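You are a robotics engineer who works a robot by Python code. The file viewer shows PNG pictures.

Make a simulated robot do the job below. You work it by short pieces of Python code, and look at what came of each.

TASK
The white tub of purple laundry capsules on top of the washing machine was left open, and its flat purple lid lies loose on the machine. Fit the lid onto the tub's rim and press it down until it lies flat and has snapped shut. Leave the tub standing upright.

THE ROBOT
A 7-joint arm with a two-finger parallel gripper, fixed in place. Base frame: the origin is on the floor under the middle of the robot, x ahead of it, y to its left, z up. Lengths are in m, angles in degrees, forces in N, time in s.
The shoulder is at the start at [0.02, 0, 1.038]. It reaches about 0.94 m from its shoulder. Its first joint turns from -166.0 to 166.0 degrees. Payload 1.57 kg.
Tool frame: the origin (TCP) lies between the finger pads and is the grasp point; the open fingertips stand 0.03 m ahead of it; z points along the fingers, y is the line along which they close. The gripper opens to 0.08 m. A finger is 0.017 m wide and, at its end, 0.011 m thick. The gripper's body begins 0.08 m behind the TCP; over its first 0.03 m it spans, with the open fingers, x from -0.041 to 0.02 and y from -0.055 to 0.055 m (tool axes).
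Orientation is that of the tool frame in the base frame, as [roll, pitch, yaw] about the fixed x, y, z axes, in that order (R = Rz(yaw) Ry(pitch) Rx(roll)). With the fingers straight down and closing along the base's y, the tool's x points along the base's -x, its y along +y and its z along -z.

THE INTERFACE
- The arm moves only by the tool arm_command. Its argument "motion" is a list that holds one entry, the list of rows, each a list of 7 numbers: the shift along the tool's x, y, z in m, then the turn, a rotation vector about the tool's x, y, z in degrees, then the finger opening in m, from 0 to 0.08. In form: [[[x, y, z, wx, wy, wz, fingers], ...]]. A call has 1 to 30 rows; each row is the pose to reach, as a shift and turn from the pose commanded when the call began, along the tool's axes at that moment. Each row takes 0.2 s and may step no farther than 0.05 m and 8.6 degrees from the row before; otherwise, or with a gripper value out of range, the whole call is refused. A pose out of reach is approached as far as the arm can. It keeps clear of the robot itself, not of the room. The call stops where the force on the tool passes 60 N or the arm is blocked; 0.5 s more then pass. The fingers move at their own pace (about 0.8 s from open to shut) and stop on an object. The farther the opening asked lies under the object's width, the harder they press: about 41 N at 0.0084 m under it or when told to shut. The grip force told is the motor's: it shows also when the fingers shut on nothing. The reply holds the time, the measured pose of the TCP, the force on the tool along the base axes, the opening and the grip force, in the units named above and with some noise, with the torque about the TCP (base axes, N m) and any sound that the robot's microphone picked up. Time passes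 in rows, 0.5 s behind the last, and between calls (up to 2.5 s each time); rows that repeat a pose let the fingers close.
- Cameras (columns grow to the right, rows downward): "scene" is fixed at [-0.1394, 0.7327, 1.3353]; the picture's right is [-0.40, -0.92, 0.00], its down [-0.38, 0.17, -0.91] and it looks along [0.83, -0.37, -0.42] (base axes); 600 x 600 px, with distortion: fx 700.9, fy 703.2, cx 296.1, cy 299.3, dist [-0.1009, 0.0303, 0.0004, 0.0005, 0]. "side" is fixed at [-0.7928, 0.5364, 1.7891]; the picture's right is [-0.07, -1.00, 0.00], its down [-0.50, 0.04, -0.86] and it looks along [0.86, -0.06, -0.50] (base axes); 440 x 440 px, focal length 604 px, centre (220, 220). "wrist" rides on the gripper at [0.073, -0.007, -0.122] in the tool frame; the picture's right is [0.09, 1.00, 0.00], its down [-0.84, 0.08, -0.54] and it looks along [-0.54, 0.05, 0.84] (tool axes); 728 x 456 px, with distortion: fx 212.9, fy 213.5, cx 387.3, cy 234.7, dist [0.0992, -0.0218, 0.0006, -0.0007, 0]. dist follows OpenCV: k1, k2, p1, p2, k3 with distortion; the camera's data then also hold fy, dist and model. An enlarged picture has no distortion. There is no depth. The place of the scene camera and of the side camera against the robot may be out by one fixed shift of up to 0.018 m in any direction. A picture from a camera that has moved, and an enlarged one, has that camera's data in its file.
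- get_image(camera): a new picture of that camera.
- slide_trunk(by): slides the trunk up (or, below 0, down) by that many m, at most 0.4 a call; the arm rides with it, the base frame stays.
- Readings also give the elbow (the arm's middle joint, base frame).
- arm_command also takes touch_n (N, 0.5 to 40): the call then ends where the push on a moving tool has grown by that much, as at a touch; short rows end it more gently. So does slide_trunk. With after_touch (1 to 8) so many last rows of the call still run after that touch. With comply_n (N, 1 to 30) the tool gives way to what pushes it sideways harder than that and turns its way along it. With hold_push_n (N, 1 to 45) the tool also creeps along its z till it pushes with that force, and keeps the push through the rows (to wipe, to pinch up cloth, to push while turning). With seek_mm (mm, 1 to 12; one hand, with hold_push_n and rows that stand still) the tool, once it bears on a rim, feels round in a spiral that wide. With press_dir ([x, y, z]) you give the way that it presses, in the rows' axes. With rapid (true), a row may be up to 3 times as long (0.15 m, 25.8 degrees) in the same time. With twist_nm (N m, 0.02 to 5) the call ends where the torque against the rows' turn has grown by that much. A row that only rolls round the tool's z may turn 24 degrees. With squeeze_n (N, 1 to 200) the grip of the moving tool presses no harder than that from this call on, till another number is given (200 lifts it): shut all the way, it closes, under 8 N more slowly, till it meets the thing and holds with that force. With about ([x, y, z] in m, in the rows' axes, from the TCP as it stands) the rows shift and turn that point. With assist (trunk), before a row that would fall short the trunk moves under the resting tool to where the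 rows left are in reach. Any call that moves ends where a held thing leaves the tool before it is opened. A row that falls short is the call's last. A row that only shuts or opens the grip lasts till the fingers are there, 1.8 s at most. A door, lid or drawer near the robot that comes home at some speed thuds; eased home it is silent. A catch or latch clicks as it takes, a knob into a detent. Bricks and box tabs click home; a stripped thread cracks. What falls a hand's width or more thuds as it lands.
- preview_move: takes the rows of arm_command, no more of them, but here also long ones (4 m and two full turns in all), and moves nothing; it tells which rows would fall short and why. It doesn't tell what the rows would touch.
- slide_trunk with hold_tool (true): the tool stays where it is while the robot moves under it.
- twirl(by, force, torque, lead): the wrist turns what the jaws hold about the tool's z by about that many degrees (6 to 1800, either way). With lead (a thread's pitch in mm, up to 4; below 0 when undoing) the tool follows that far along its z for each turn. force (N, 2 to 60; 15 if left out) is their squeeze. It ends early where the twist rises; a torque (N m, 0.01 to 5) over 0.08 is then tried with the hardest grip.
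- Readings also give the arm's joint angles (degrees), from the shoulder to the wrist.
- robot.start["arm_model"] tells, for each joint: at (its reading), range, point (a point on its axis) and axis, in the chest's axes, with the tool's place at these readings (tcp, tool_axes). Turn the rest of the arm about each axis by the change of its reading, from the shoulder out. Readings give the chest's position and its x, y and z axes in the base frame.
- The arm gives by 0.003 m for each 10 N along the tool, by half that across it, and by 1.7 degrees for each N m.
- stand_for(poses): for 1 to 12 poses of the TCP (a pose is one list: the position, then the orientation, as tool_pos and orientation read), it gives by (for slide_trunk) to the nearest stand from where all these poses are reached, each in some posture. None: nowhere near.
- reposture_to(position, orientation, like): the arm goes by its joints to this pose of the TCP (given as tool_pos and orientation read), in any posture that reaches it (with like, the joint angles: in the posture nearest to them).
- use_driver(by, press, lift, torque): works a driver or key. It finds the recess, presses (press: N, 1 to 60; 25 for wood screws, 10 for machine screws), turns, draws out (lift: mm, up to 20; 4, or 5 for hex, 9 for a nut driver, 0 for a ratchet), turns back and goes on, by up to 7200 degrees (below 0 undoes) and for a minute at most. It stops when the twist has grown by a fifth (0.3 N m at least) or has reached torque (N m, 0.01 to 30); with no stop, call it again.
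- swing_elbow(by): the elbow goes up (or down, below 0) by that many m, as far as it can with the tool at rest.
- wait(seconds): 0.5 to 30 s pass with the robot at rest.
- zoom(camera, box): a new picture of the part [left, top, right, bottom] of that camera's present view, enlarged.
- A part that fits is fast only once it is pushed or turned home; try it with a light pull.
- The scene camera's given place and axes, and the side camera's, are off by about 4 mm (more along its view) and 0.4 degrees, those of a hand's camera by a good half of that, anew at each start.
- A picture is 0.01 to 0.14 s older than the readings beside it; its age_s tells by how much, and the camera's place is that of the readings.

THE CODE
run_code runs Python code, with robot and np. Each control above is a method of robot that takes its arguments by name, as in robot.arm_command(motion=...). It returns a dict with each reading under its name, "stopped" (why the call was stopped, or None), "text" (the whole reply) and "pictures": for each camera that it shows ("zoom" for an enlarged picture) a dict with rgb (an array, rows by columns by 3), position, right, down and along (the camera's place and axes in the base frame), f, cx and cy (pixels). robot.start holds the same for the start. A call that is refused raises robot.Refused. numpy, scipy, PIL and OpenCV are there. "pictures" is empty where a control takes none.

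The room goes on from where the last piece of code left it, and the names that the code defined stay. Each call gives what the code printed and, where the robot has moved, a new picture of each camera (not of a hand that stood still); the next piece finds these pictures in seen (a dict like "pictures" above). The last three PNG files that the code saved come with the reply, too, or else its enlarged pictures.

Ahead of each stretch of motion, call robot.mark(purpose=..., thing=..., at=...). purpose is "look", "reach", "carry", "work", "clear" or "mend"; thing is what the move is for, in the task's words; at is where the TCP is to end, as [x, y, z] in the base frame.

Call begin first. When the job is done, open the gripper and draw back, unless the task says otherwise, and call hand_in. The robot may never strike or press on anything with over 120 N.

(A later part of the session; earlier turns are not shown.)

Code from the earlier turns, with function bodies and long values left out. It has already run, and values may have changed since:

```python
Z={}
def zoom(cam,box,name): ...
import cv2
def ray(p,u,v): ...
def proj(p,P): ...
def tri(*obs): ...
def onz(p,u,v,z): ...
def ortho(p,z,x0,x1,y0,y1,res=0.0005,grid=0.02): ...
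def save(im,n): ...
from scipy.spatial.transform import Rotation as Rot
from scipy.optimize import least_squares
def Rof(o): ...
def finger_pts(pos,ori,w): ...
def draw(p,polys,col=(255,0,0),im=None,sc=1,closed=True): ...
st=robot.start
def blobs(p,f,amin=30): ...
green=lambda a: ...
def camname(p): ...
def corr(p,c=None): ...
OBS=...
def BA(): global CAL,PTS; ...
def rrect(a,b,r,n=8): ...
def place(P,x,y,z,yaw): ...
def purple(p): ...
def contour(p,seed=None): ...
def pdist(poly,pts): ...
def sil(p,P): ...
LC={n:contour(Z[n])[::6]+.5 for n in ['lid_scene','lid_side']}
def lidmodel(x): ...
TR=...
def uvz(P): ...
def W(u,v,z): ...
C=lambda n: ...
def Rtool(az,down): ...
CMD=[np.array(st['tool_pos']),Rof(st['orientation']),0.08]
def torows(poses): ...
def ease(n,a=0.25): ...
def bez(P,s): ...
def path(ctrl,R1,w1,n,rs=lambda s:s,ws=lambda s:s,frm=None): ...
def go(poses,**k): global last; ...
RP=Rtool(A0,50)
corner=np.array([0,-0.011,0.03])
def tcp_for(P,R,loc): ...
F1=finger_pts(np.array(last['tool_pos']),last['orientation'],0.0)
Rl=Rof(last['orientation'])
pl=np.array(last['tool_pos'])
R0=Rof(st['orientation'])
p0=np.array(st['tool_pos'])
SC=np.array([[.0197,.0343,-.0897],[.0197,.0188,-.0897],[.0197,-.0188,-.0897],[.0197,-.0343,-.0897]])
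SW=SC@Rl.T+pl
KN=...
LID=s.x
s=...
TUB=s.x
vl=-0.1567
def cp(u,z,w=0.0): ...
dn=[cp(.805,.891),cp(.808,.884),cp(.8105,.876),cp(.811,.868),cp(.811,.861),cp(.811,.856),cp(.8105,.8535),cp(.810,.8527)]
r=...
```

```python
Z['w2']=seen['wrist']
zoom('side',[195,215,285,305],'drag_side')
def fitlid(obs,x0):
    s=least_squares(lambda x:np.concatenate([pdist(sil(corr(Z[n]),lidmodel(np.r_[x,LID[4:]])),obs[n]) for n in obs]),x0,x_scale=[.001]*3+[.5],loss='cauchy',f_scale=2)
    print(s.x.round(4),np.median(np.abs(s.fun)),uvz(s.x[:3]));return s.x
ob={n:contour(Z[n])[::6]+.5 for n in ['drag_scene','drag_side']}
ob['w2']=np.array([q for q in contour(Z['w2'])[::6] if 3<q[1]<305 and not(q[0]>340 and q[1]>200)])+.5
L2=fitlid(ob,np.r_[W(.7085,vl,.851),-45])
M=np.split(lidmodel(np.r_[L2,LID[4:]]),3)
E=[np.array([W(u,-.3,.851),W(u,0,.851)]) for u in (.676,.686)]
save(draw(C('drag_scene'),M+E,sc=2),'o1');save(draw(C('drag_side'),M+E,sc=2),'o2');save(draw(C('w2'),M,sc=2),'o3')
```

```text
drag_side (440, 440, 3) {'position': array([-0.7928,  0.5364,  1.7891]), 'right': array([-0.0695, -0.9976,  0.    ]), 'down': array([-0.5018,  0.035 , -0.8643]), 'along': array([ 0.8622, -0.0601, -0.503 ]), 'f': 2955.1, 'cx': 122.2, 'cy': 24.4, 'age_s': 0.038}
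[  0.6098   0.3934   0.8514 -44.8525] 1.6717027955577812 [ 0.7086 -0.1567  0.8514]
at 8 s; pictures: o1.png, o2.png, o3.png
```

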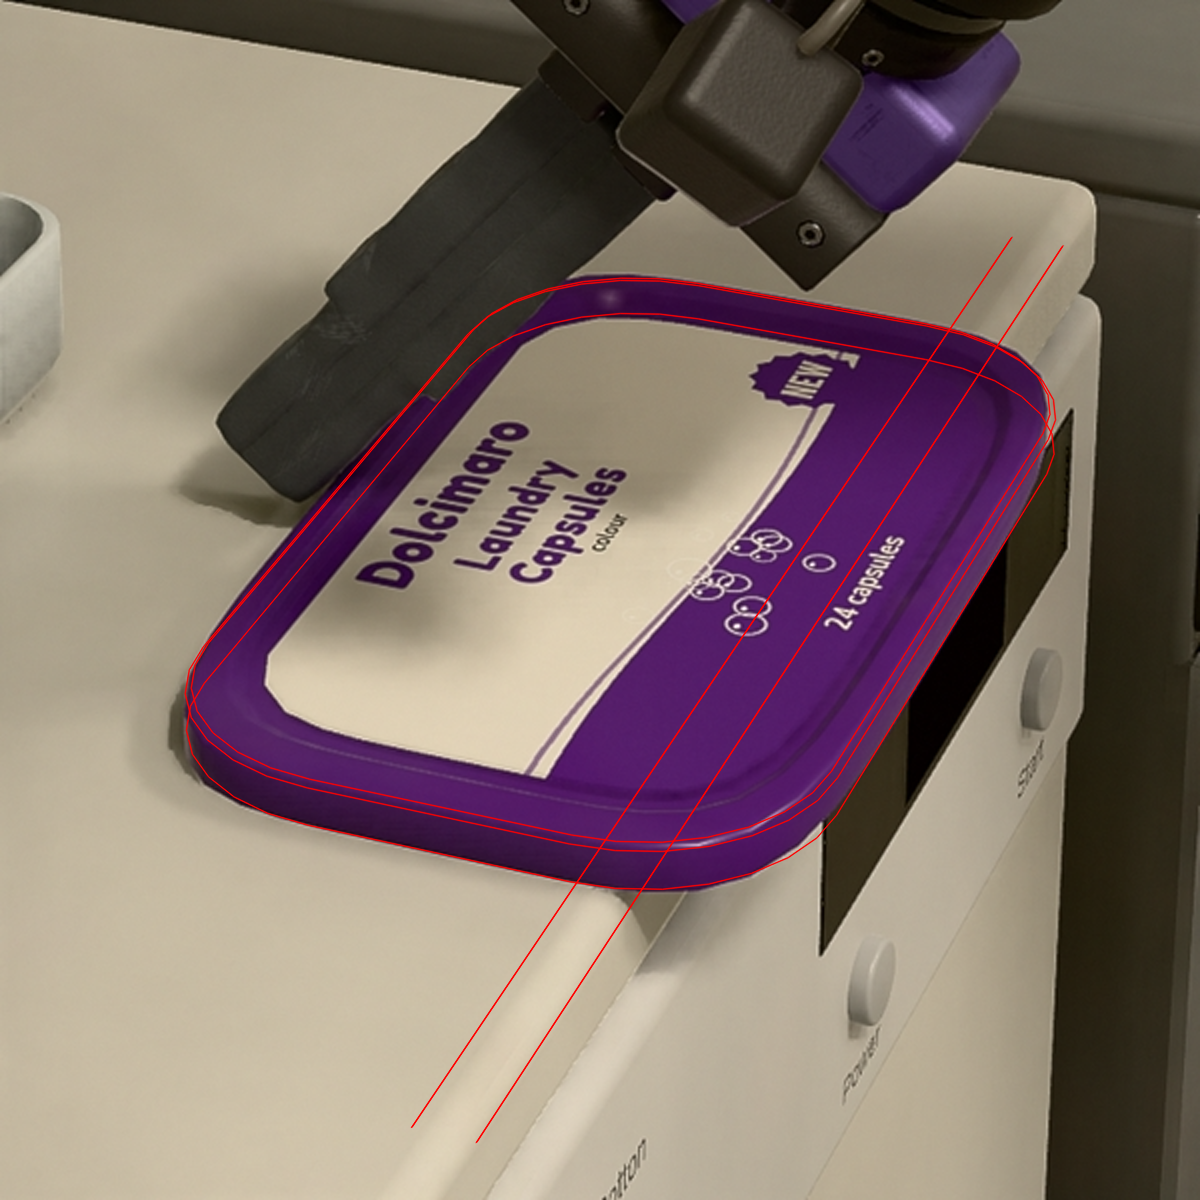

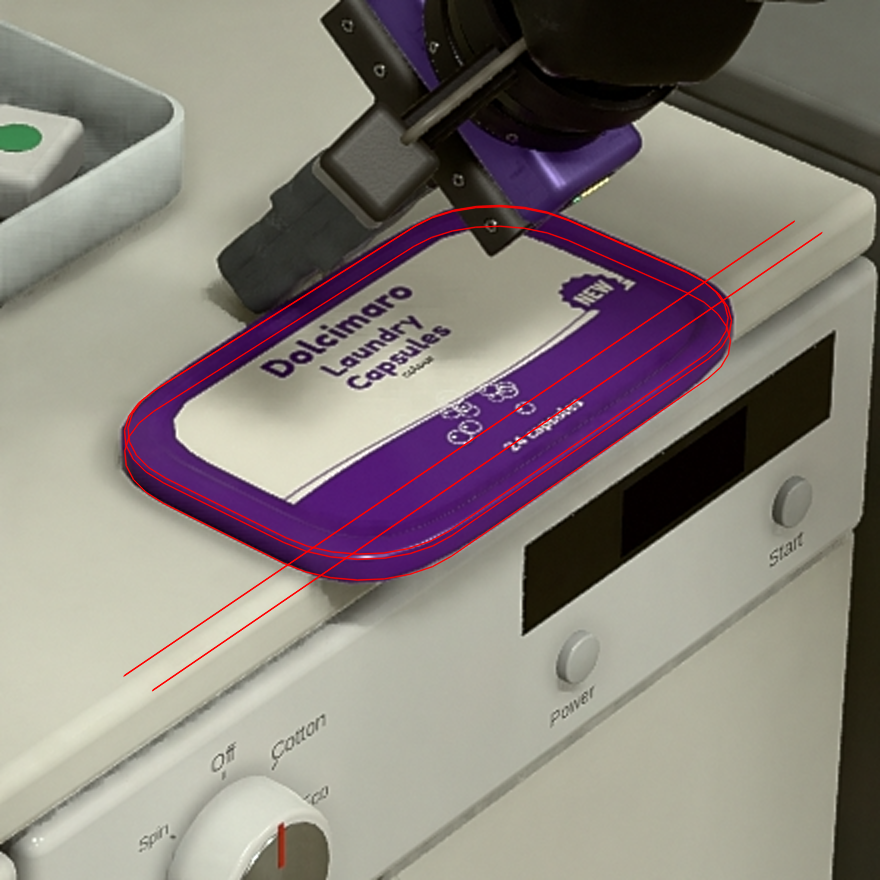

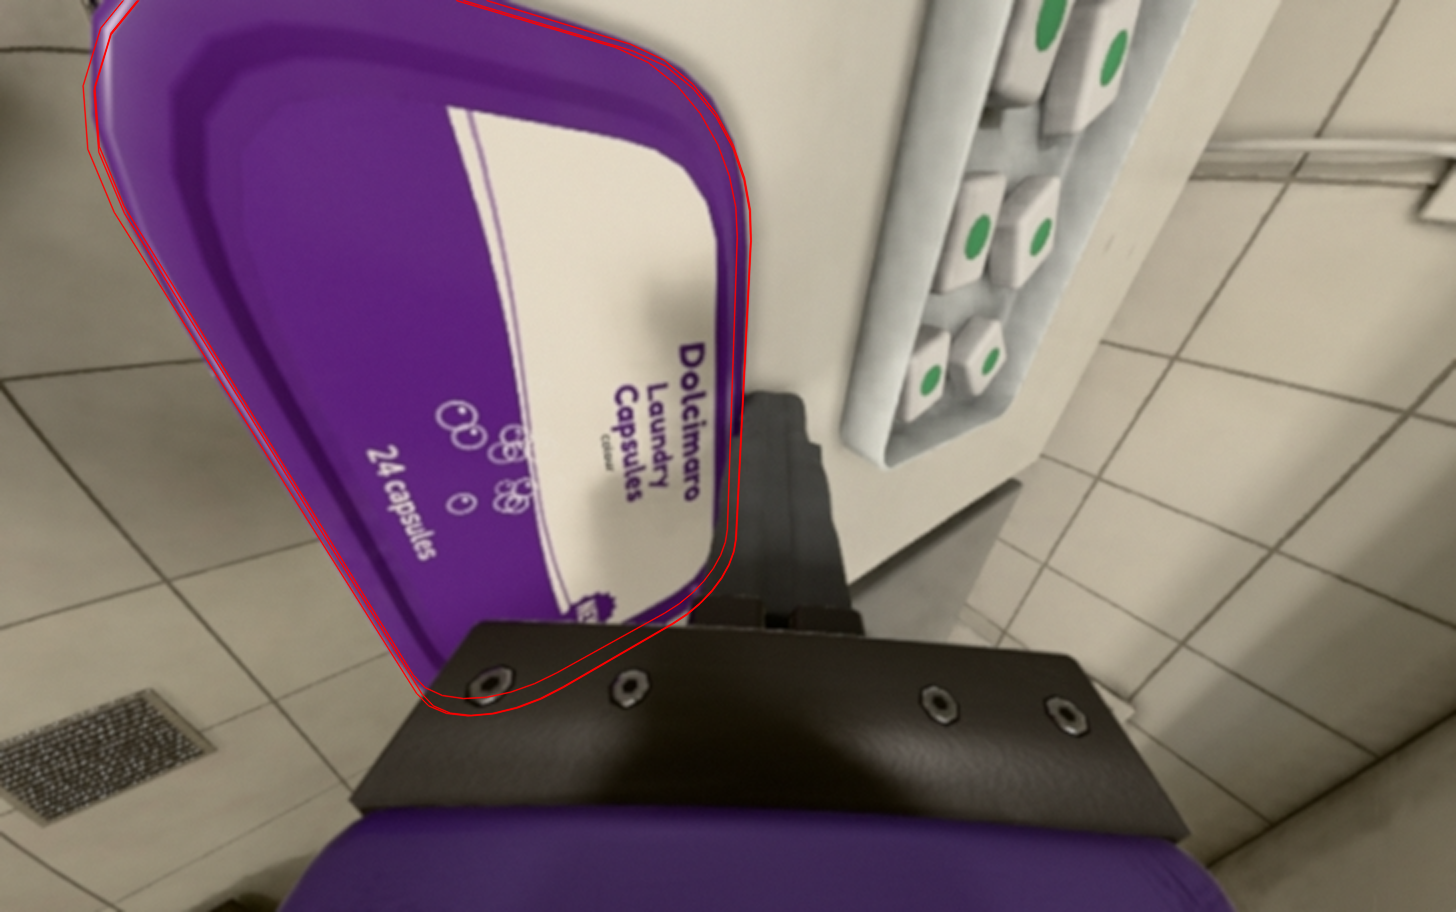

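```python
TIP=np.array([0,0,.03])
def tippath(ctrl,R1,w1,n,loc=TIP,frm=None,**k):
    p0,R0,w0=frm or CMD
    return [(p-R@loc,R,w) for p,R,w in path(ctrl,R1,w1,n,frm=(p0+R0@loc,R0,w0),**k)]
RG=Rtool(45.15,0)
P2=tippath([W(.785,vl,.93),W(.66,vl,.95),W(.585,vl,.90),W(.60,vl,.855),W(.640,vl,.855)],RG,.032,20,rs=lambda s:(s-.05)/.8,ws=lambda s:(s-.2)/.5)
for p,R,w in P2: print(uvz(p+R@[0,-w/2-.011,.03]),uvz(p+R@[0,-.055,-.08]),round(w,3))
print(robot.preview_move(motion=[torows(P2)])['text'])
```

```text
[ 0.7677 -0.1567  0.855 ] [ 0.6633 -0.1567  0.911 ] 0.0
[ 0.7678 -0.1567  0.8617] [ 0.6634 -0.1567  0.9177] 0.0
[ 0.7659 -0.1567  0.8718] [ 0.6608 -0.1567  0.9267] 0.0
[ 0.7597 -0.1567  0.8838] [ 0.652  -0.1567  0.9332] 0.0
[ 0.7468 -0.1567  0.8957] [ 0.6361 -0.1567  0.938 ] 0.0
[ 0.7273 -0.1567  0.9037] [ 0.6145 -0.1566  0.9387] 0.002
[ 0.7048 -0.1567  0.9064] [ 0.591  -0.1566  0.9348] 0.006
[ 0.6821 -0.1567  0.9048] [ 0.5676 -0.1566  0.9268] 0.011
[ 0.6607 -0.1567  0.8997] [ 0.5458 -0.1565  0.9151] 0.015
[ 0.642  -0.1567  0.8915] [ 0.5271 -0.1565  0.9006] 0.019
[ 0.6271 -0.1567  0.8811] [ 0.5125 -0.1565  0.8838] 0.023
[ 0.6167 -0.1567  0.8693] [ 0.5028 -0.1565  0.8658] 0.028
[ 0.6113 -0.1567  0.857 ] [ 0.4982 -0.1565  0.8473] 0.032
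[ 0.6112 -0.1567  0.8471] [ 0.4991 -0.1564  0.8292] 0.032
[ 0.6157 -0.1567  0.8385] [ 0.5052 -0.1564  0.8125] 0.032
[ 0.6222 -0.1567  0.8326] [ 0.5122 -0.1564  0.8046] 0.032
[ 0.629  -0.1567  0.8295] [ 0.519  -0.1564  0.8015] 0.032
[ 0.6349 -0.1567  0.8283] [ 0.5249 -0.1564  0.8003] 0.032
[ 0.6387 -0.1567  0.828 ] [ 0.5287 -0.1564  0.8   ] 0.032
[ 0.64   -0.1567  0.828 ] [ 0.53   -0.1564  0.8   ] 0.032
every row is in reach
at 8 s; pictures: scene, wrist, side
```

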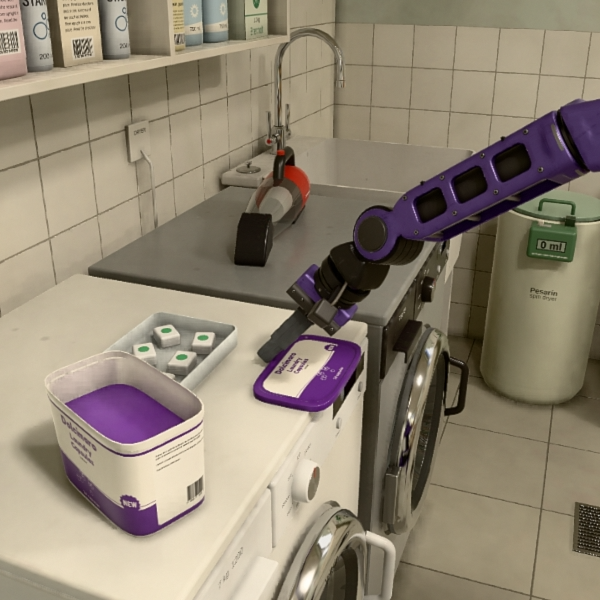

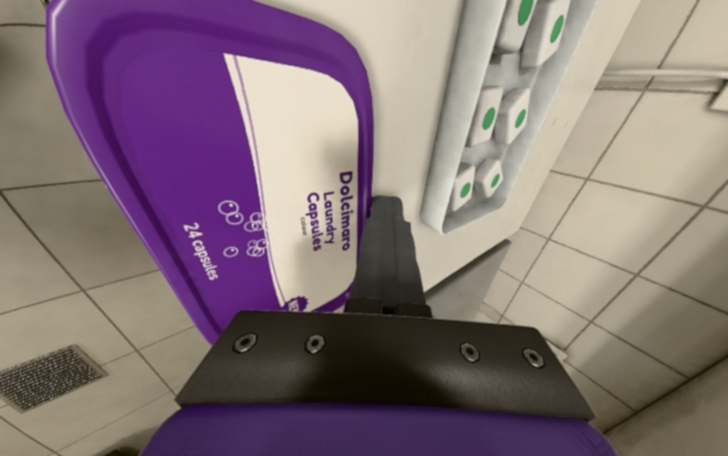

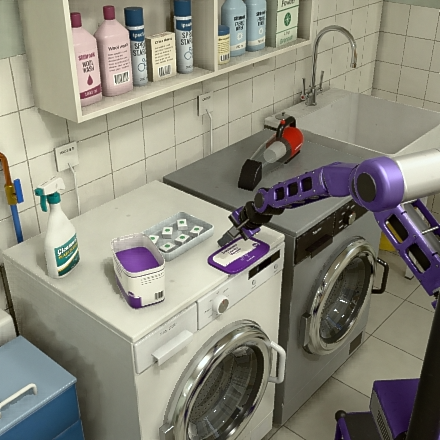

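```python
robot.mark(purpose='reach',thing='flat purple lid',at=W(.638,vl,.855).tolist())
r=go(P2)
zoom('scene',[240,310,400,470],'pg_scene');zoom('wrist',[290,100,490,300],'pg_wrist')
```

```text
time: 12.1
tool_pos: [0.5406, 0.3232, 0.8564]
orientation: [90.0, 0.0, 135.2]
force: [0.0, -0.1, -0.2]
moment: [0.02, 0.0, 0.02]
width: 0.0317
grasp_force: 0.0
joint angles: [17.7, 75.3, 46.6, 116.0, -36.4, -62.6, 52.8]
elbow: [0.3639, -0.0851, 1.1062]
joints allow a turn about the tool's z of: [170.0, -350.0]
trunk travel left (down, up): [-0.053, 0.062]
chest position: [-0.0003, 0.0001, 1.0377]
chest axes: [[1.0, 0.0, 0.0], [0.0, 1.0, 0.0], [0.0, 0.0, 1.0]]
pg_scene (600, 600, 3) {'position': array([-0.1394,  0.7327,  1.3353]), 'right': array([-0.4028, -0.9153,  0.    ]), 'down': array([-0.3822,  0.1682, -0.9087]), 'along': array([ 0.8317, -0.366 , -0.4176]), 'f': 2609.4, 'cx': 210.3, 'cy': -39.0, 'age_s': 0.043}
pg_wrist (453, 728, 3) {'position': array([0.403 , 0.2889, 0.8495]), 'right': array([-0.0668,  0.0657,  0.9956]), 'down': array([ 0.2106, -0.9744,  0.0783]), 'along': array([0.9753, 0.2149, 0.0512]), 'f': 496.2, 'cx': 357.8, 'cy': 303.0, 'age_s': 0.027}
at 12 s; pictures: scene, wrist, side, pg_scene.png, pg_wrist.png
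```

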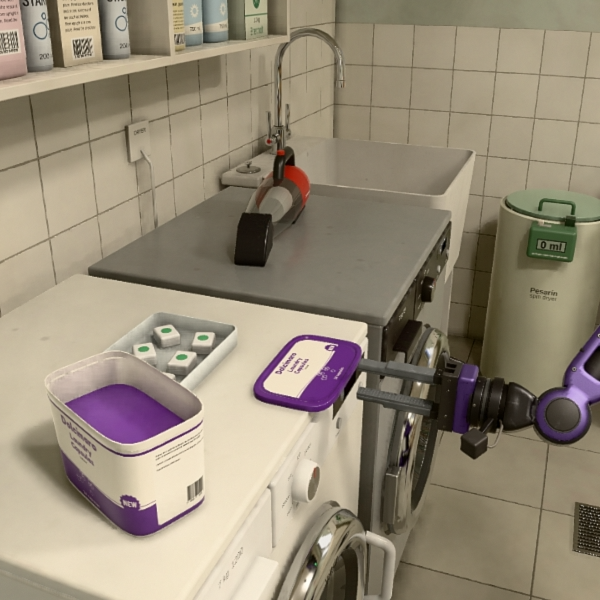

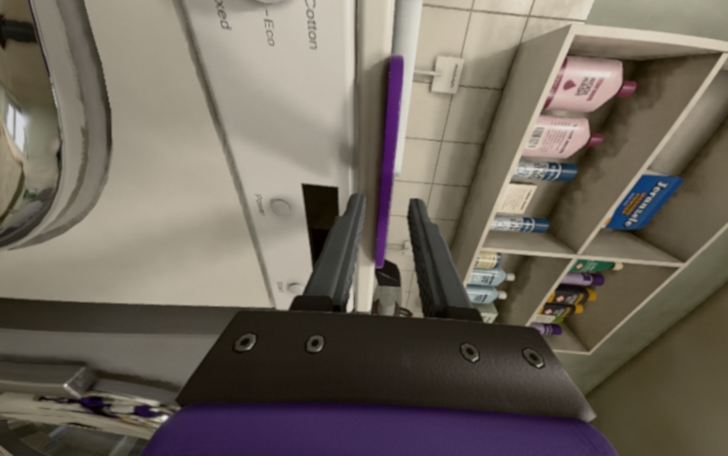

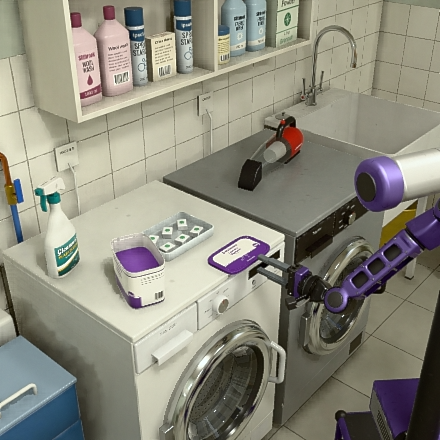

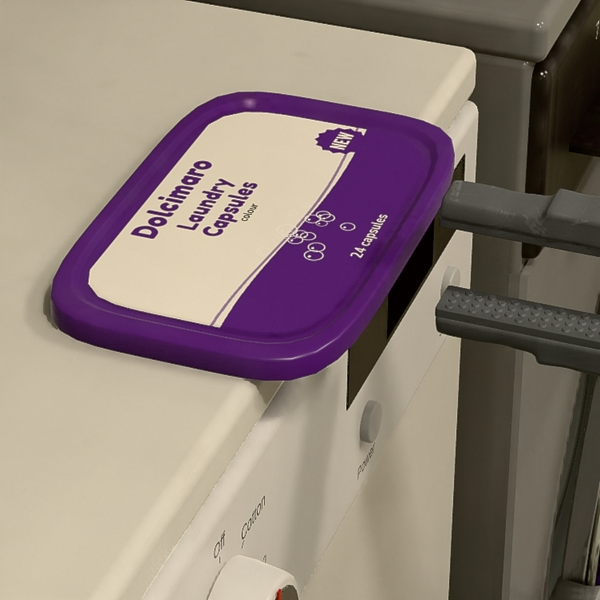

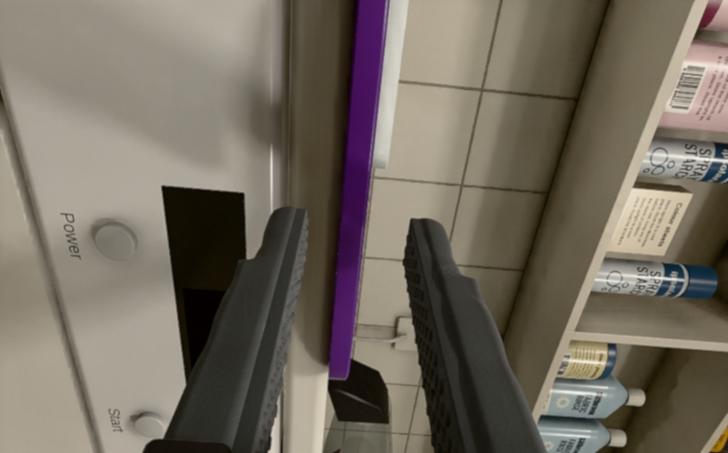

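```python
Z['w3']=seen['wrist']
zoom('side',[195,215,295,315],'pg_side')
OBS['d_bl'].append(('pg_wrist',161.5,185));OBS['d_tl'].append(('pg_wrist',244.5,192.5))
F3=finger_pts(np.array(last['tool_pos']),last['orientation'],last['width'])
print([proj(C('pg_scene'),f).round(1) for f in F3],[proj(C('pg_wrist'),f).round(1) for f in F3])
KN+=[(F3[0][1],'pg_wrist',411,217.5),(F3[1][1],'pg_wrist',307.5,208)]
BA()
ob={n:contour(Z[n])[::6]+.5 for n in ['pg_scene','pg_side']}
ob['pg_wrist']=np.array([q for q in contour(Z['pg_wrist'])[::6] if 3<q[1]])+.5
L3=fitlid(ob,L2)
M=np.split(lidmodel(np.r_[L3,LID[4:]]),3)
save(draw(C('pg_scene'),M+F3,sc=2),'o1');save(draw(C('pg_wrist'),M+F3,sc=2),'o2')
```

```text
pg_side (440, 440, 3) {'position': array([-0.7928,  0.5364,  1.7891]), 'right': array([-0.0695, -0.9976,  0.    ]), 'down': array([-0.5018,  0.035 , -0.8643]), 'along': array([ 0.8622, -0.0601, -0.503 ]), 'f': 2659.6, 'cx': 110.0, 'cy': 22.0, 'age_s': 0.043}
[array([[454.1, 203.9],
       [440.2, 226.9],
       [441.3, 199.2],
       [455.3, 176.5]]), array([[450.9, 281.3],
       [437.1, 305.3],
       [436. , 331.9],
       [449.7, 307.7]])] [array([[401.3, 265.2],
       [408.6, 218.8],
       [442.5, 221.7],
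       [433.4, 267.8]]), array([[307.9, 257.8],
       [309.8, 210.5],
       [275. , 207.5],
       [275. , 255.2]])]
bar tub_scene [-0.  -2.7]
o_1 pre_side [ 2.4 -0.7]
kn grip_scene [2.  0.9]
kn grip_scene [-3.5 -0.4]
kn grip_scene [-2.3  0.5]
kn grip_side [1.9 0.3]
kn grip_side [-2.1 -0.7]
kn grip_side [-0.9  0.8]
kn w0 [-1.4 -0.9]
kn w0 [1.2 0.3]
kn pre_scene [-0.5  2.5]
kn pre_side [-0.6  1.5]
kn pre_side [-0.5  0.9]
kn pre_side [-1.6 -0.6]
kn pre_side [-2.4 -1.5]
kn pg_wrist [-2.6  0.3]
kn pg_wrist [2.1 1.4]
shift [ 0.0086  0.0043 -0.0044]
[ 0.0011 -0.0017  0.0024] [ 0.07 -0.19  0.01]
[-0.0024  0.0016  0.0015] [-0.07 -0.01  0.01]
[0.0002 0.0007 0.004 ] [-0.12 -0.08  0.17]
g1 [0.7663 0.5488 0.8727]
g2 [0.7237 0.5065 0.8728]
g3 [0.724  0.5912 0.8728]
g4 [0.6814 0.5489 0.8728]
g5 [0.6383 0.5914 0.8728]
g6 [0.6808 0.6336 0.8728]
new [0.6766 0.3712 0.8581]
red [0.481  0.4452 0.7934]
d_tr [0.6934 0.2625 0.8122]
d_br [0.6934 0.2626 0.7809]
d_bl [0.5876 0.3681 0.7815]
d_tl [0.5872 0.3683 0.8129]
off [0.4954 0.4599 0.8136]
bar [0.407  0.6097 0.88  ]
sc1 [0.408  0.267  1.2097]
sc2 [0.4081 0.2517 1.2096]
sc3 [0.409  0.214  1.2093]
sc4 [0.4094 0.1981 1.209 ]
bub [0.6189 0.3976 0.858 ]
o_end [0.6811 0.4262 0.8582]
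o_1 [0.6506 0.4584 0.8573]
[  0.6103   0.3926   0.8513 -44.3316] 0.8361495967855767 [ 0.7083 -0.1577  0.8513]
at 12 s; pictures: pg_side.png, o1.png, o2.png
```

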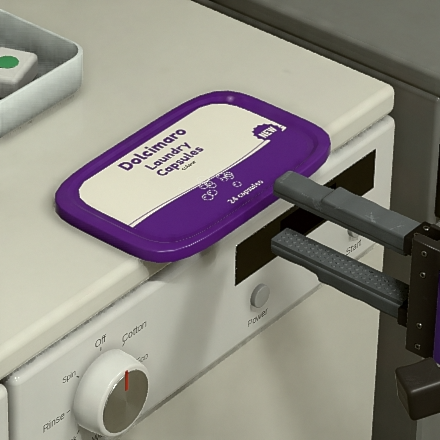

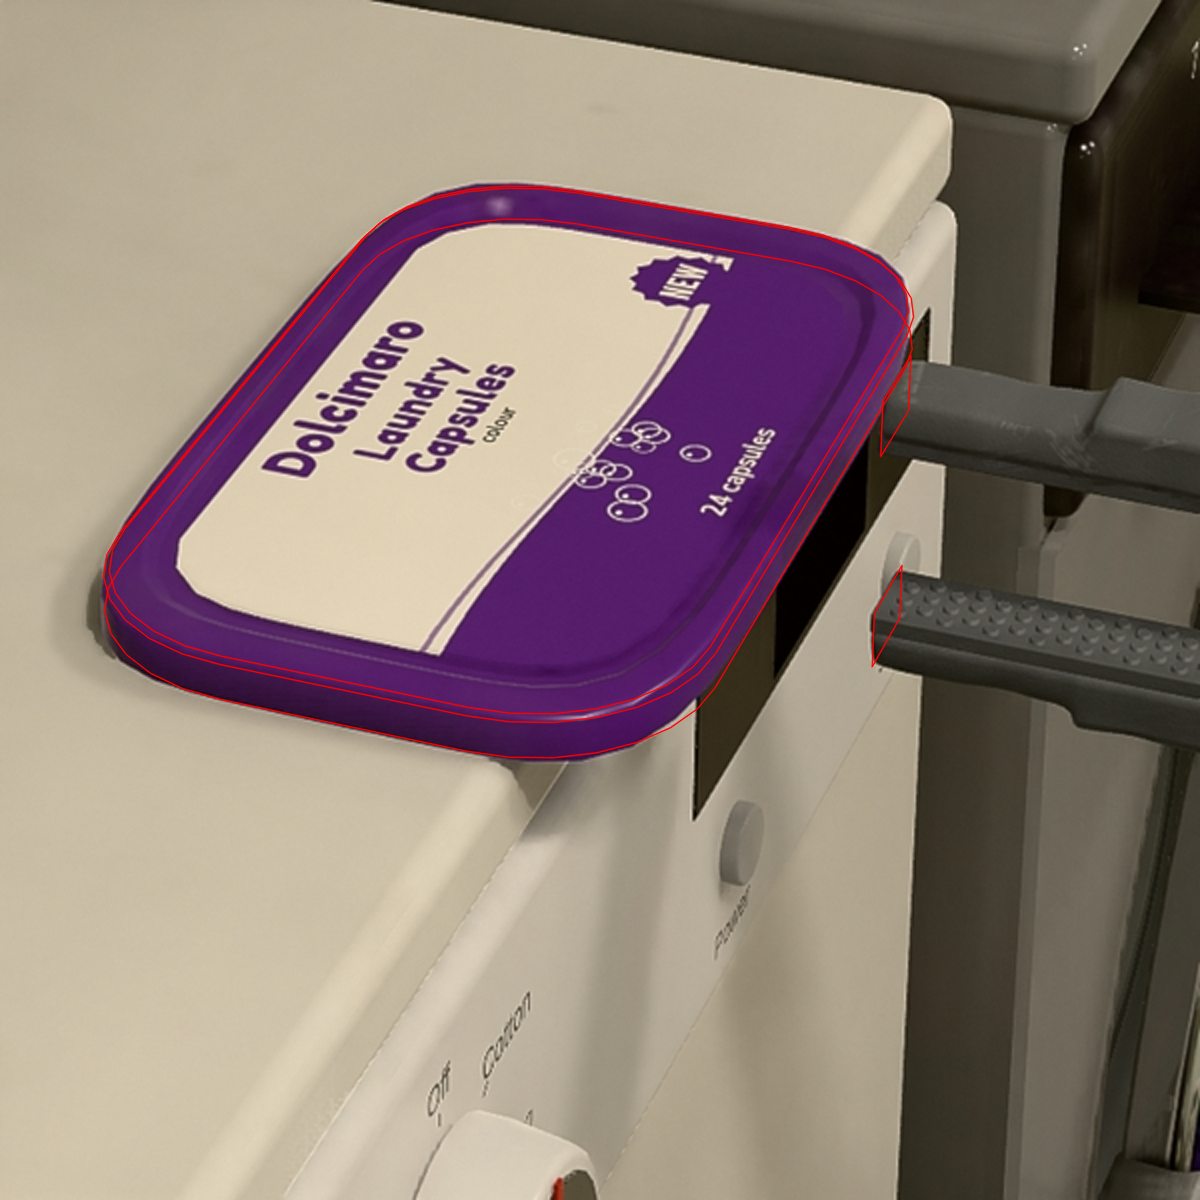

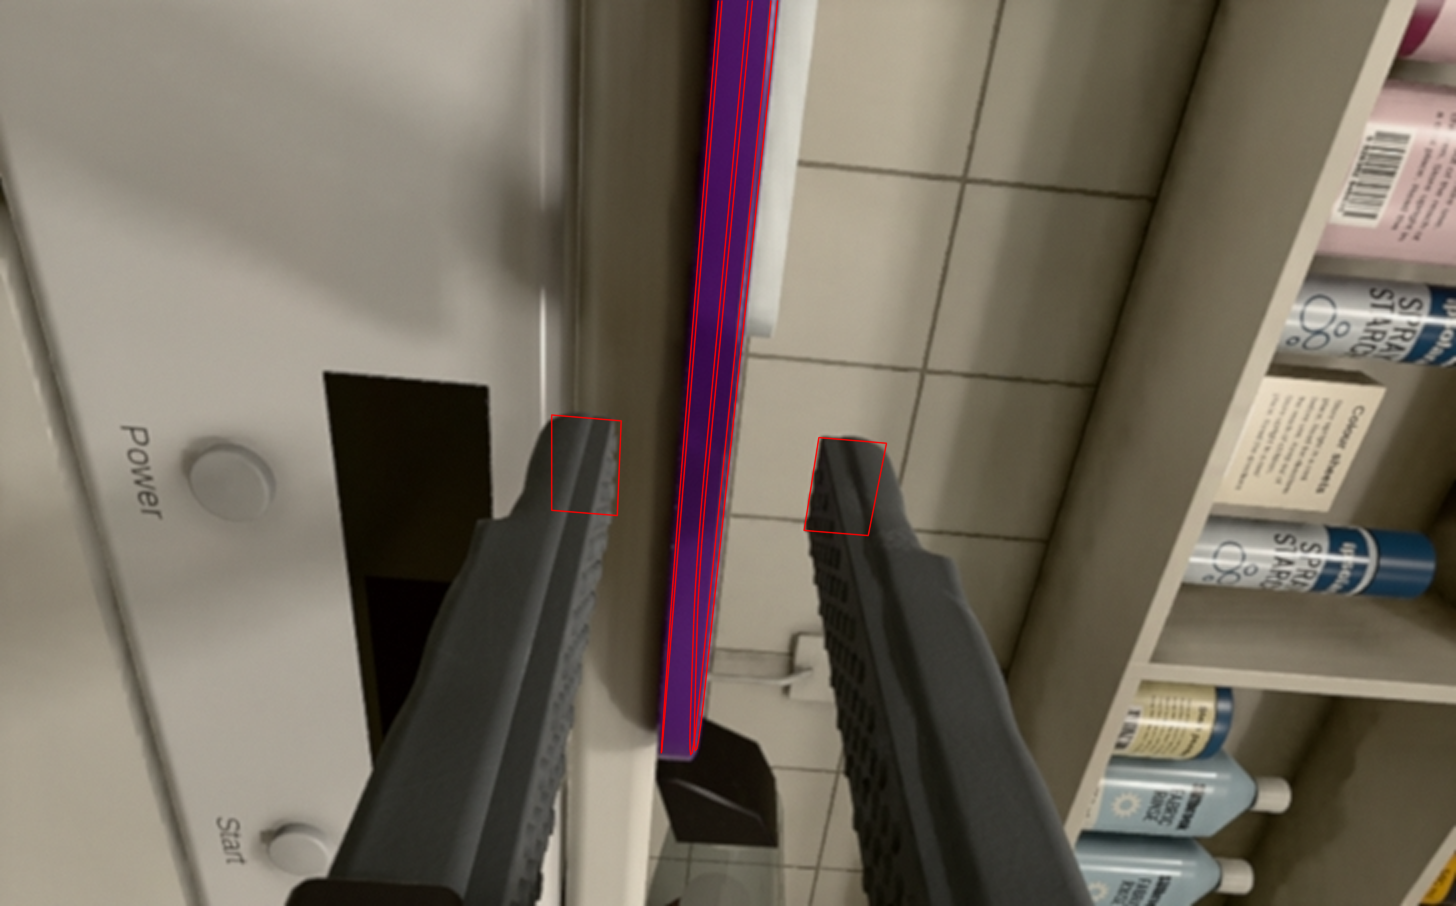

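```python
CMD[0]=np.array(last['tool_pos'])
RG=Rtool(45.4,0)
P3=tippath([W(.668,-.1574,.8556)],RG,.020,5)
P3+= [(P3[-1][0],RG,0.0)]
r=go(P3,squeeze_n=22)
zoom('scene',[240,310,400,470],'g_scene');zoom('wrist',[290,100,490,300],'g_wrist')
```

```text
time: 14.1
tool_pos: [0.5591, 0.3437, 0.8542]
orientation: [89.9, 0.0, 135.2]
force: [-1.4, 0.3, 1.1]
moment: [0.03, -0.02, -0.01]
width: 0.0087
grasp_force: 14.0
joint angles: [15.0, 76.4, 47.4, 111.0, -35.3, -60.3, 53.5]
elbow: [0.3683, -0.0674, 1.0967]
joints allow a turn about the tool's z of: [170.0, -350.0]
trunk travel left (down, up): [-0.053, 0.062]
chest position: [-0.0003, 0.0001, 1.0377]
chest axes: [[1.0, 0.0, 0.0], [0.0, 1.0, 0.0], [0.0, 0.0, 1.0]]
g_scene (600, 600, 3) {'position': array([-0.1394,  0.7327,  1.3353]), 'right': array([-0.4028, -0.9153,  0.    ]), 'down': array([-0.3822,  0.1682, -0.9087]), 'along': array([ 0.8317, -0.366 , -0.4176]), 'f': 2609.4, 'cx': 210.3, 'cy': -39.0, 'age_s': 0.039}
g_wrist (453, 728, 3) {'position': array([0.4219, 0.3099, 0.8467]), 'right': array([-0.0674,  0.065 ,  0.9956]), 'down': array([ 0.211 , -0.9743,  0.0779]), 'along': array([0.9752, 0.2153, 0.052 ]), 'f': 496.2, 'cx': 357.8, 'cy': 303.0, 'age_s': 0.023}
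at 14 s; pictures: scene, wrist, side, g_scene.png, g_wrist.png
```

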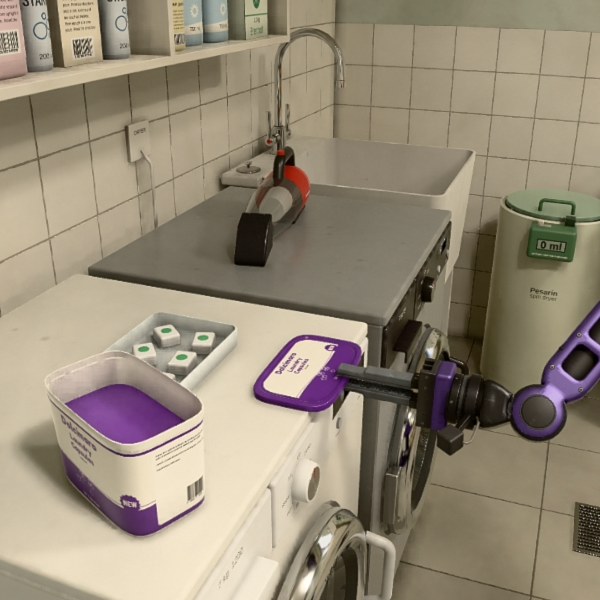

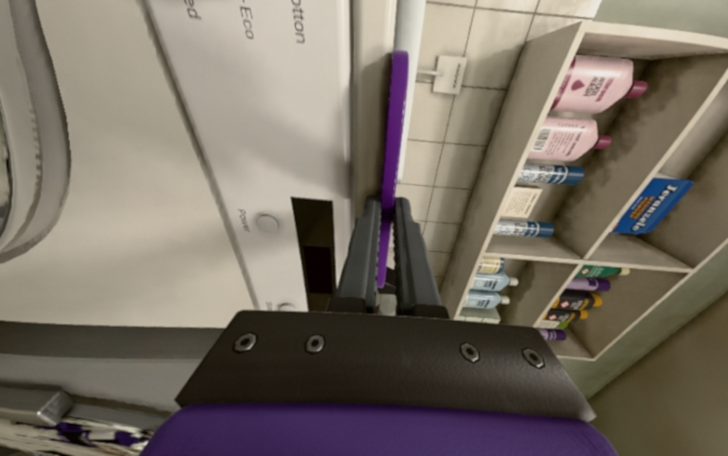

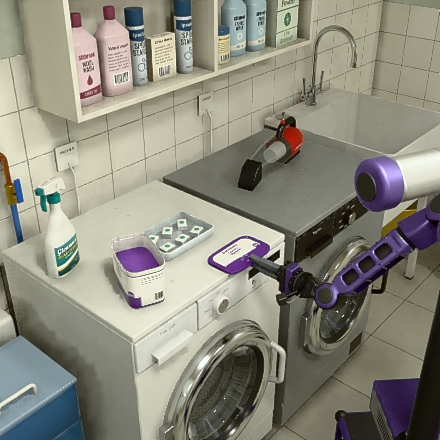

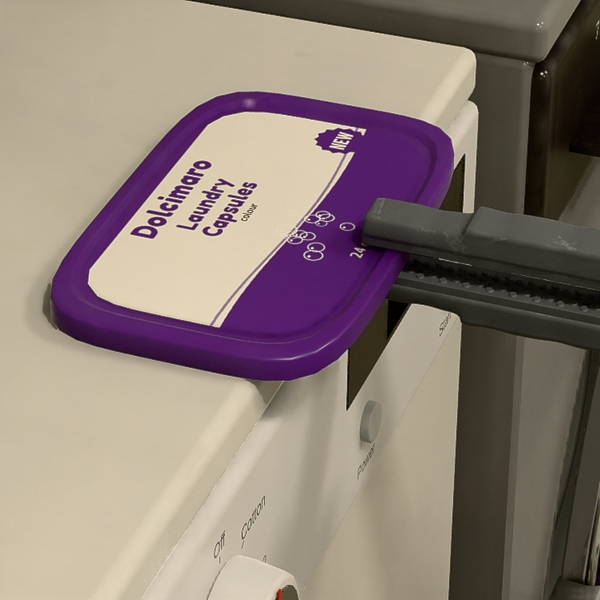

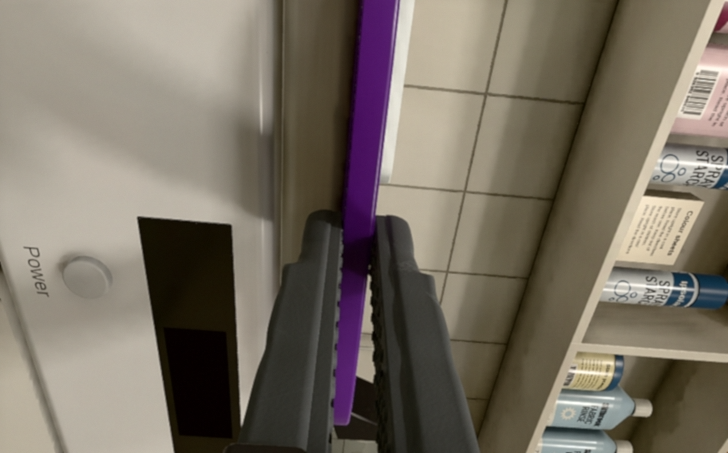

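```python
GR=(np.array(last['tool_pos']),Rof(last['orientation']))
zoom('scene',[40,335,140,435],'tubA');zoom('scene',[108,372,208,472],'tubB');zoom('side',[103,218,177,292],'tubC')
for i,n in enumerate(['tubA','tubB','tubC']): save(draw(C(n),[],sc=2),'o%d'%(i+1))
```

```text
tubA (600, 600, 3) {'position': array([-0.1394,  0.7327,  1.3353]), 'right': array([-0.4028, -0.9153,  0.    ]), 'down': array([-0.3822,  0.1682, -0.9087]), 'along': array([ 0.8317, -0.366 , -0.4176]), 'f': 4057.8, 'cx': 1508.7, 'cy': -201.9, 'age_s': 0.039}
tubB (600, 600, 3) {'position': array([-0.1394,  0.7327,  1.3353]), 'right': array([-0.4028, -0.9153,  0.    ]), 'down': array([-0.3822,  0.1682, -0.9087]), 'along': array([ 0.8317, -0.366 , -0.4176]), 'f': 4111.1, 'cx': 1118.1, 'cy': -424.7, 'age_s': 0.039}
tubC (440, 440, 3) {'position': array([-0.7928,  0.5364,  1.7891]), 'right': array([-0.0695, -0.9976,  0.    ]), 'down': array([-0.5018,  0.035 , -0.8643]), 'along': array([ 0.8622, -0.0601, -0.503 ]), 'f': 3594.0, 'cx': 695.7, 'cy': 11.9, 'age_s': 0.04}
at 14 s; pictures: o1.png, o2.png, o3.png
```

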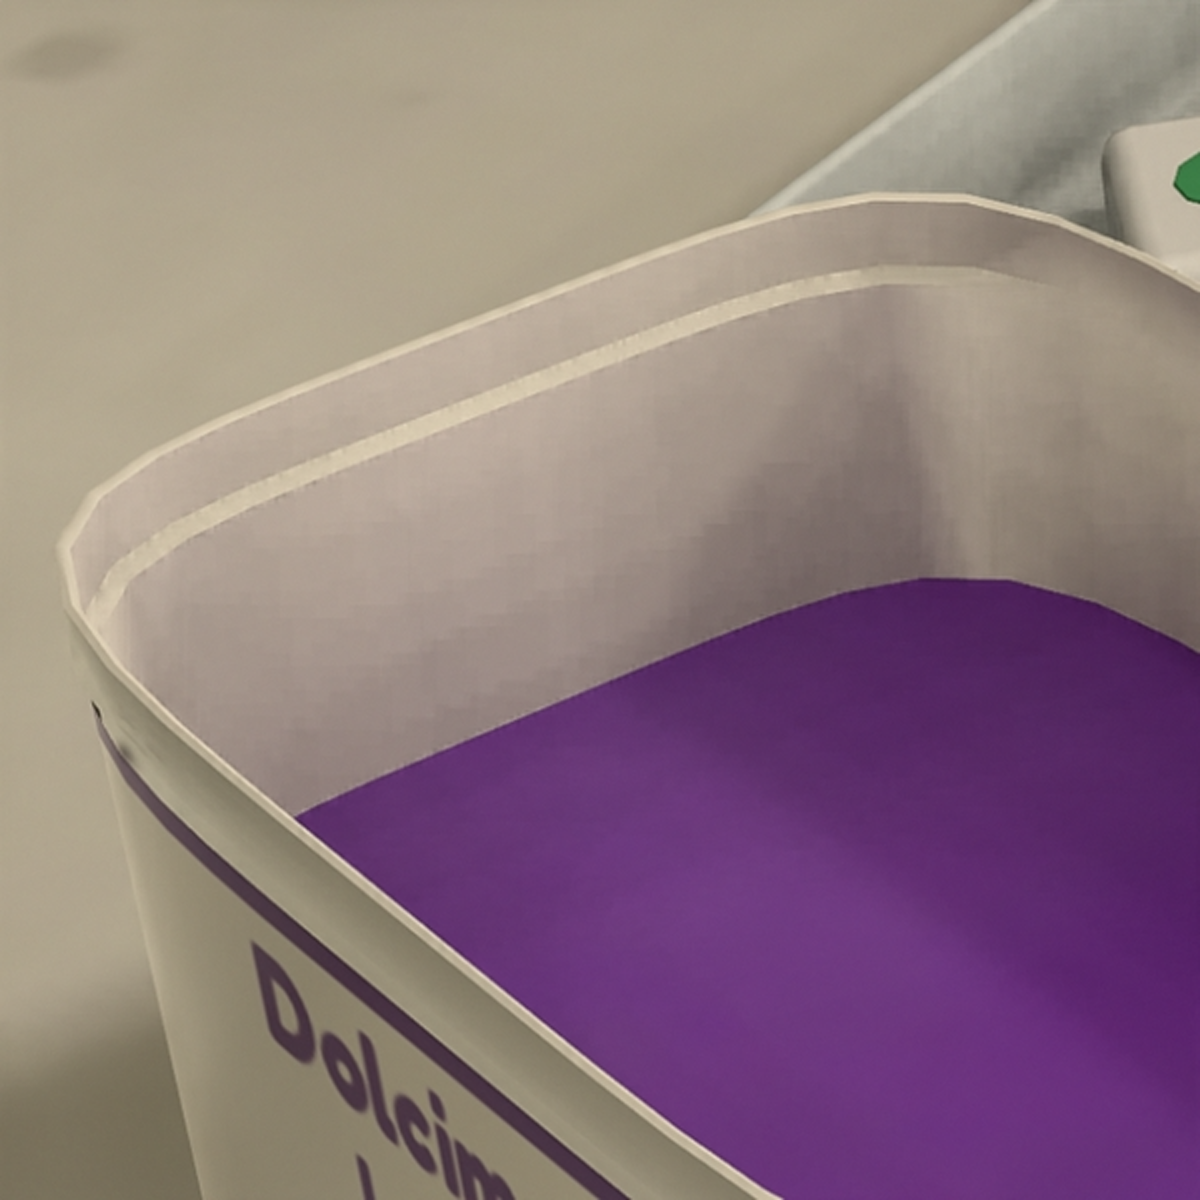

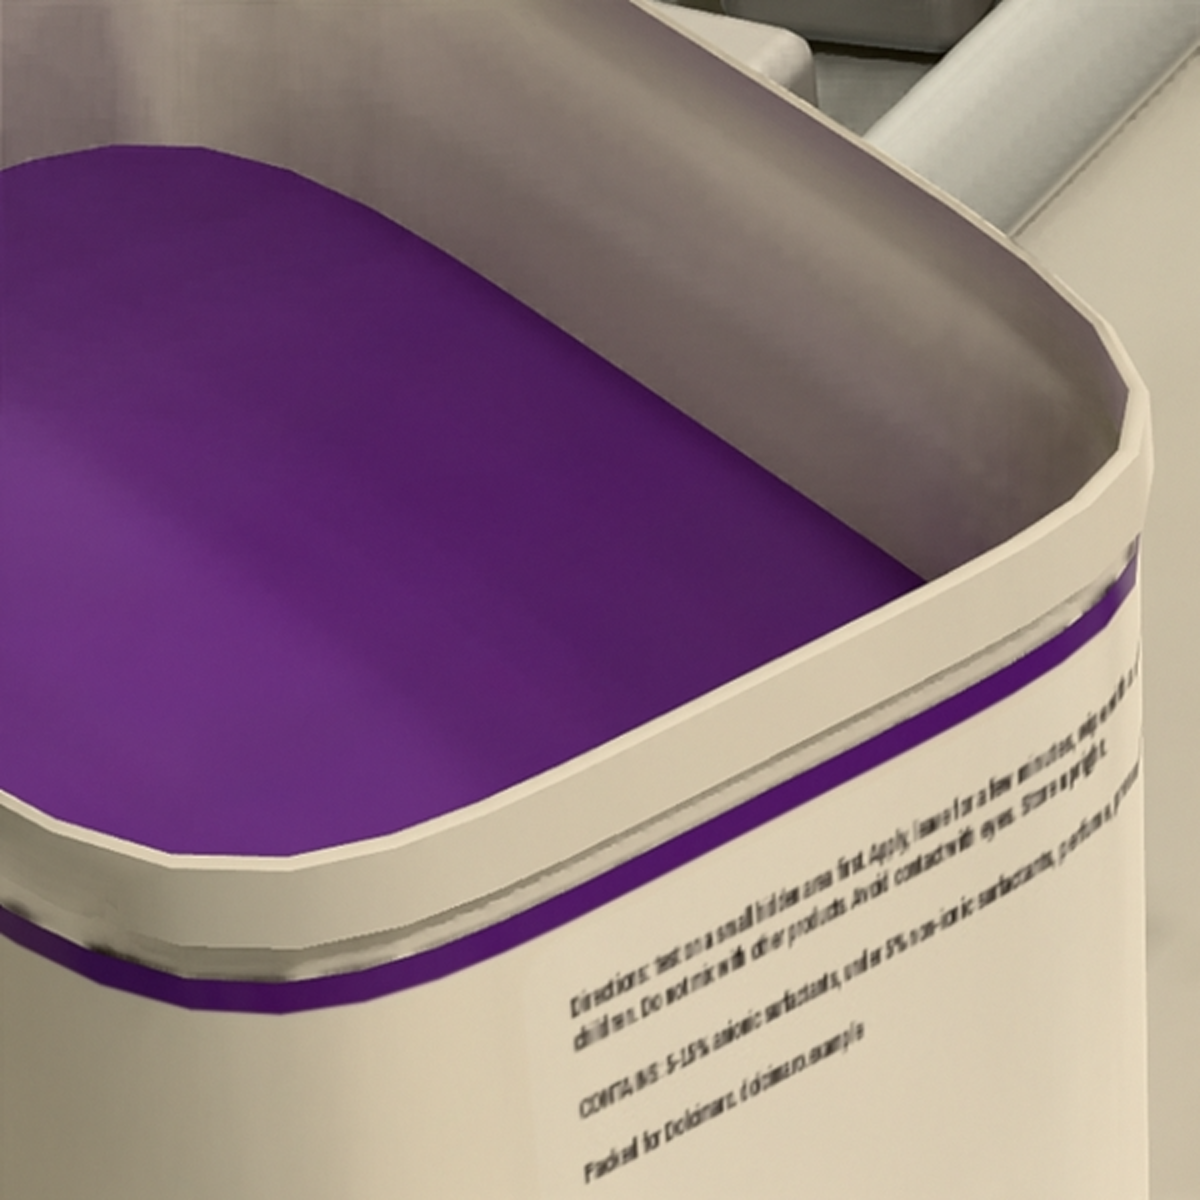

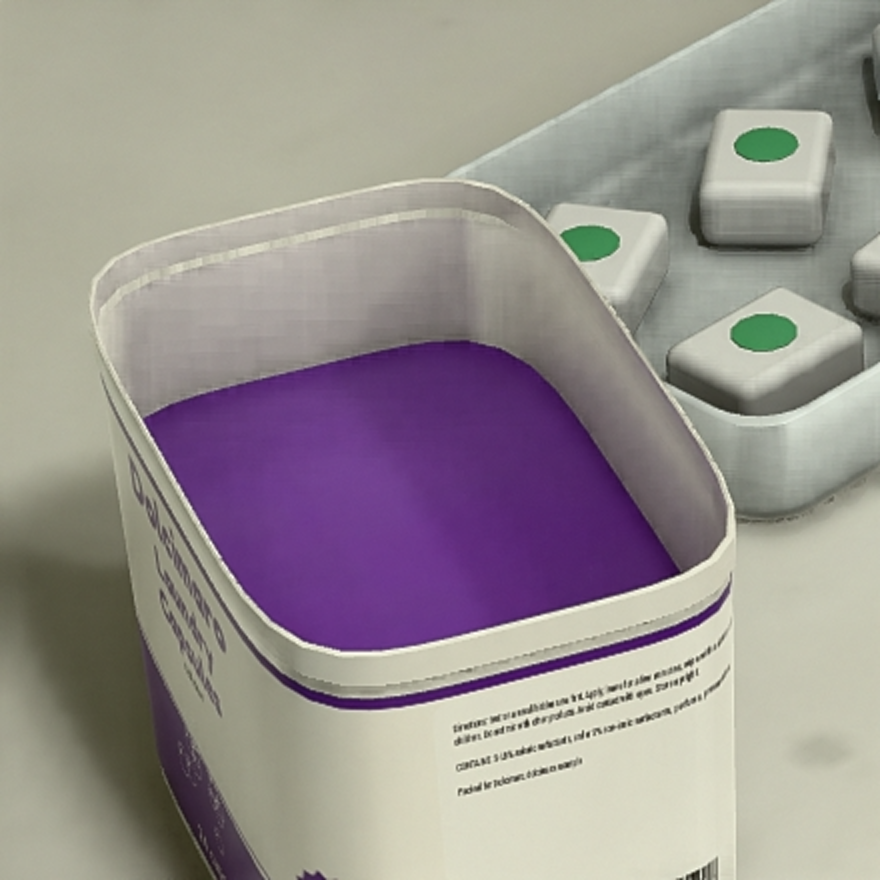

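```python
TR2={'tubA':[(58,545),(88,493),(150,453),(237,410),(450,326),(680,239),(790,205),(875,193),(965,194),(1057,216),(1150,257),(67,608),(108,668),(170,725),(450,958),(750,1193)],
'tubB':[(645,0),(850,128),(1030,252),(1105,318),(1144,388),(1138,455),(1088,510),(1000,560),(700,705),(395,849),(285,871),(168,868),(50,840)],
'tubC':[(90,298),(95,275),(115,253),(160,236),(300,202),(405,180),(450,178),(492,185),(528,205),(555,235),(640,355),(715,462),(733,505),(731,540),(707,566),(660,586),(520,624),(420,650),(360,658),(310,651),(268,626),(235,585),(160,465),(105,360)],
'tub_wrist':[(706,815),(714,842),(765,852),(900,824),(1040,788),(1115,748),(1180,675),(1300,478),(1413,280),(1424,225),(1410,200),(1370,190),(1200,222),(1040,262),(960,300),(885,378),(848,448),(780,605),(720,755)]}
TR2={k:(np.array(v)+.5)/2 for k,v in TR2.items()}
fig=np.full((900,1200,3),255,np.uint8)
for z in (.964,.966,.968):
    s=least_squares(lambda x:np.concatenate([pdist(proj(C(n),place(rrect(*x[3:6]),x[0],x[1],z,x[2])),TR2[n]) for n in TR2]),TUB[[0,1,3,4,5,6]],x_scale=[.001]*2+[.5]+[.001]*3,loss='soft_l1');print(z,s.x.round(4),np.std(s.fun))
Rz=lambda a:Rot.from_euler('z',a,degrees=True).as_matrix()
for n,col in zip(TR2,[(255,0,0),(255,0,0),(0,160,0),(0,0,255)]):
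    for q in TR2[n]:
        P=(onz(C(n),*q,.9662)-[TUB[0],TUB[1],0])@Rz(TUB[3]);cv2.circle(fig,(int(600+P[0]*6000),int(450-P[1]*6000)),3,col,-1)
# lid far silhouette on its top plane, near on its bottom plane
for n in ['lid_scene','lid_side','w1']:
    for q in LC[n]:
        c=[(onz(C(n),*q,z)-[LID[0],LID[1],0])@Rz(LID[3]) for z in (.8513,.8588)]
        P=min(c,key=lambda P:(P[0]/.09)**6+(P[1]/.054)**6);cv2.circle(fig,(int(600+P[0]*6000),int(450-P[1]*6000)),1,{'lid_scene':(255,0,255),'lid_side':(0,160,160),'w1':(0,0,0)}[n],-1)
for sh in (TUB[4:7],LID[4:7]):
    P=rrect(*sh);cv2.polylines(fig,[np.c_[600+P[:,0]*6000,450-P[:,1]*6000].astype(np.int32)],True,(180,180,180),1)
save(fig,'o1')
```

```text
0.964 [ 0.4745  0.6603 20.6231  0.0859  0.0509  0.0284] 4.439171992921884
0.966 [ 0.4714  0.6603 20.9135  0.0856  0.0508  0.0293] 2.285667739112021
0.968 [ 0.4685  0.6604 20.8257  0.0848  0.0506  0.028 ] 3.9915772021066154
at 14 s; pictures: o1.png
```

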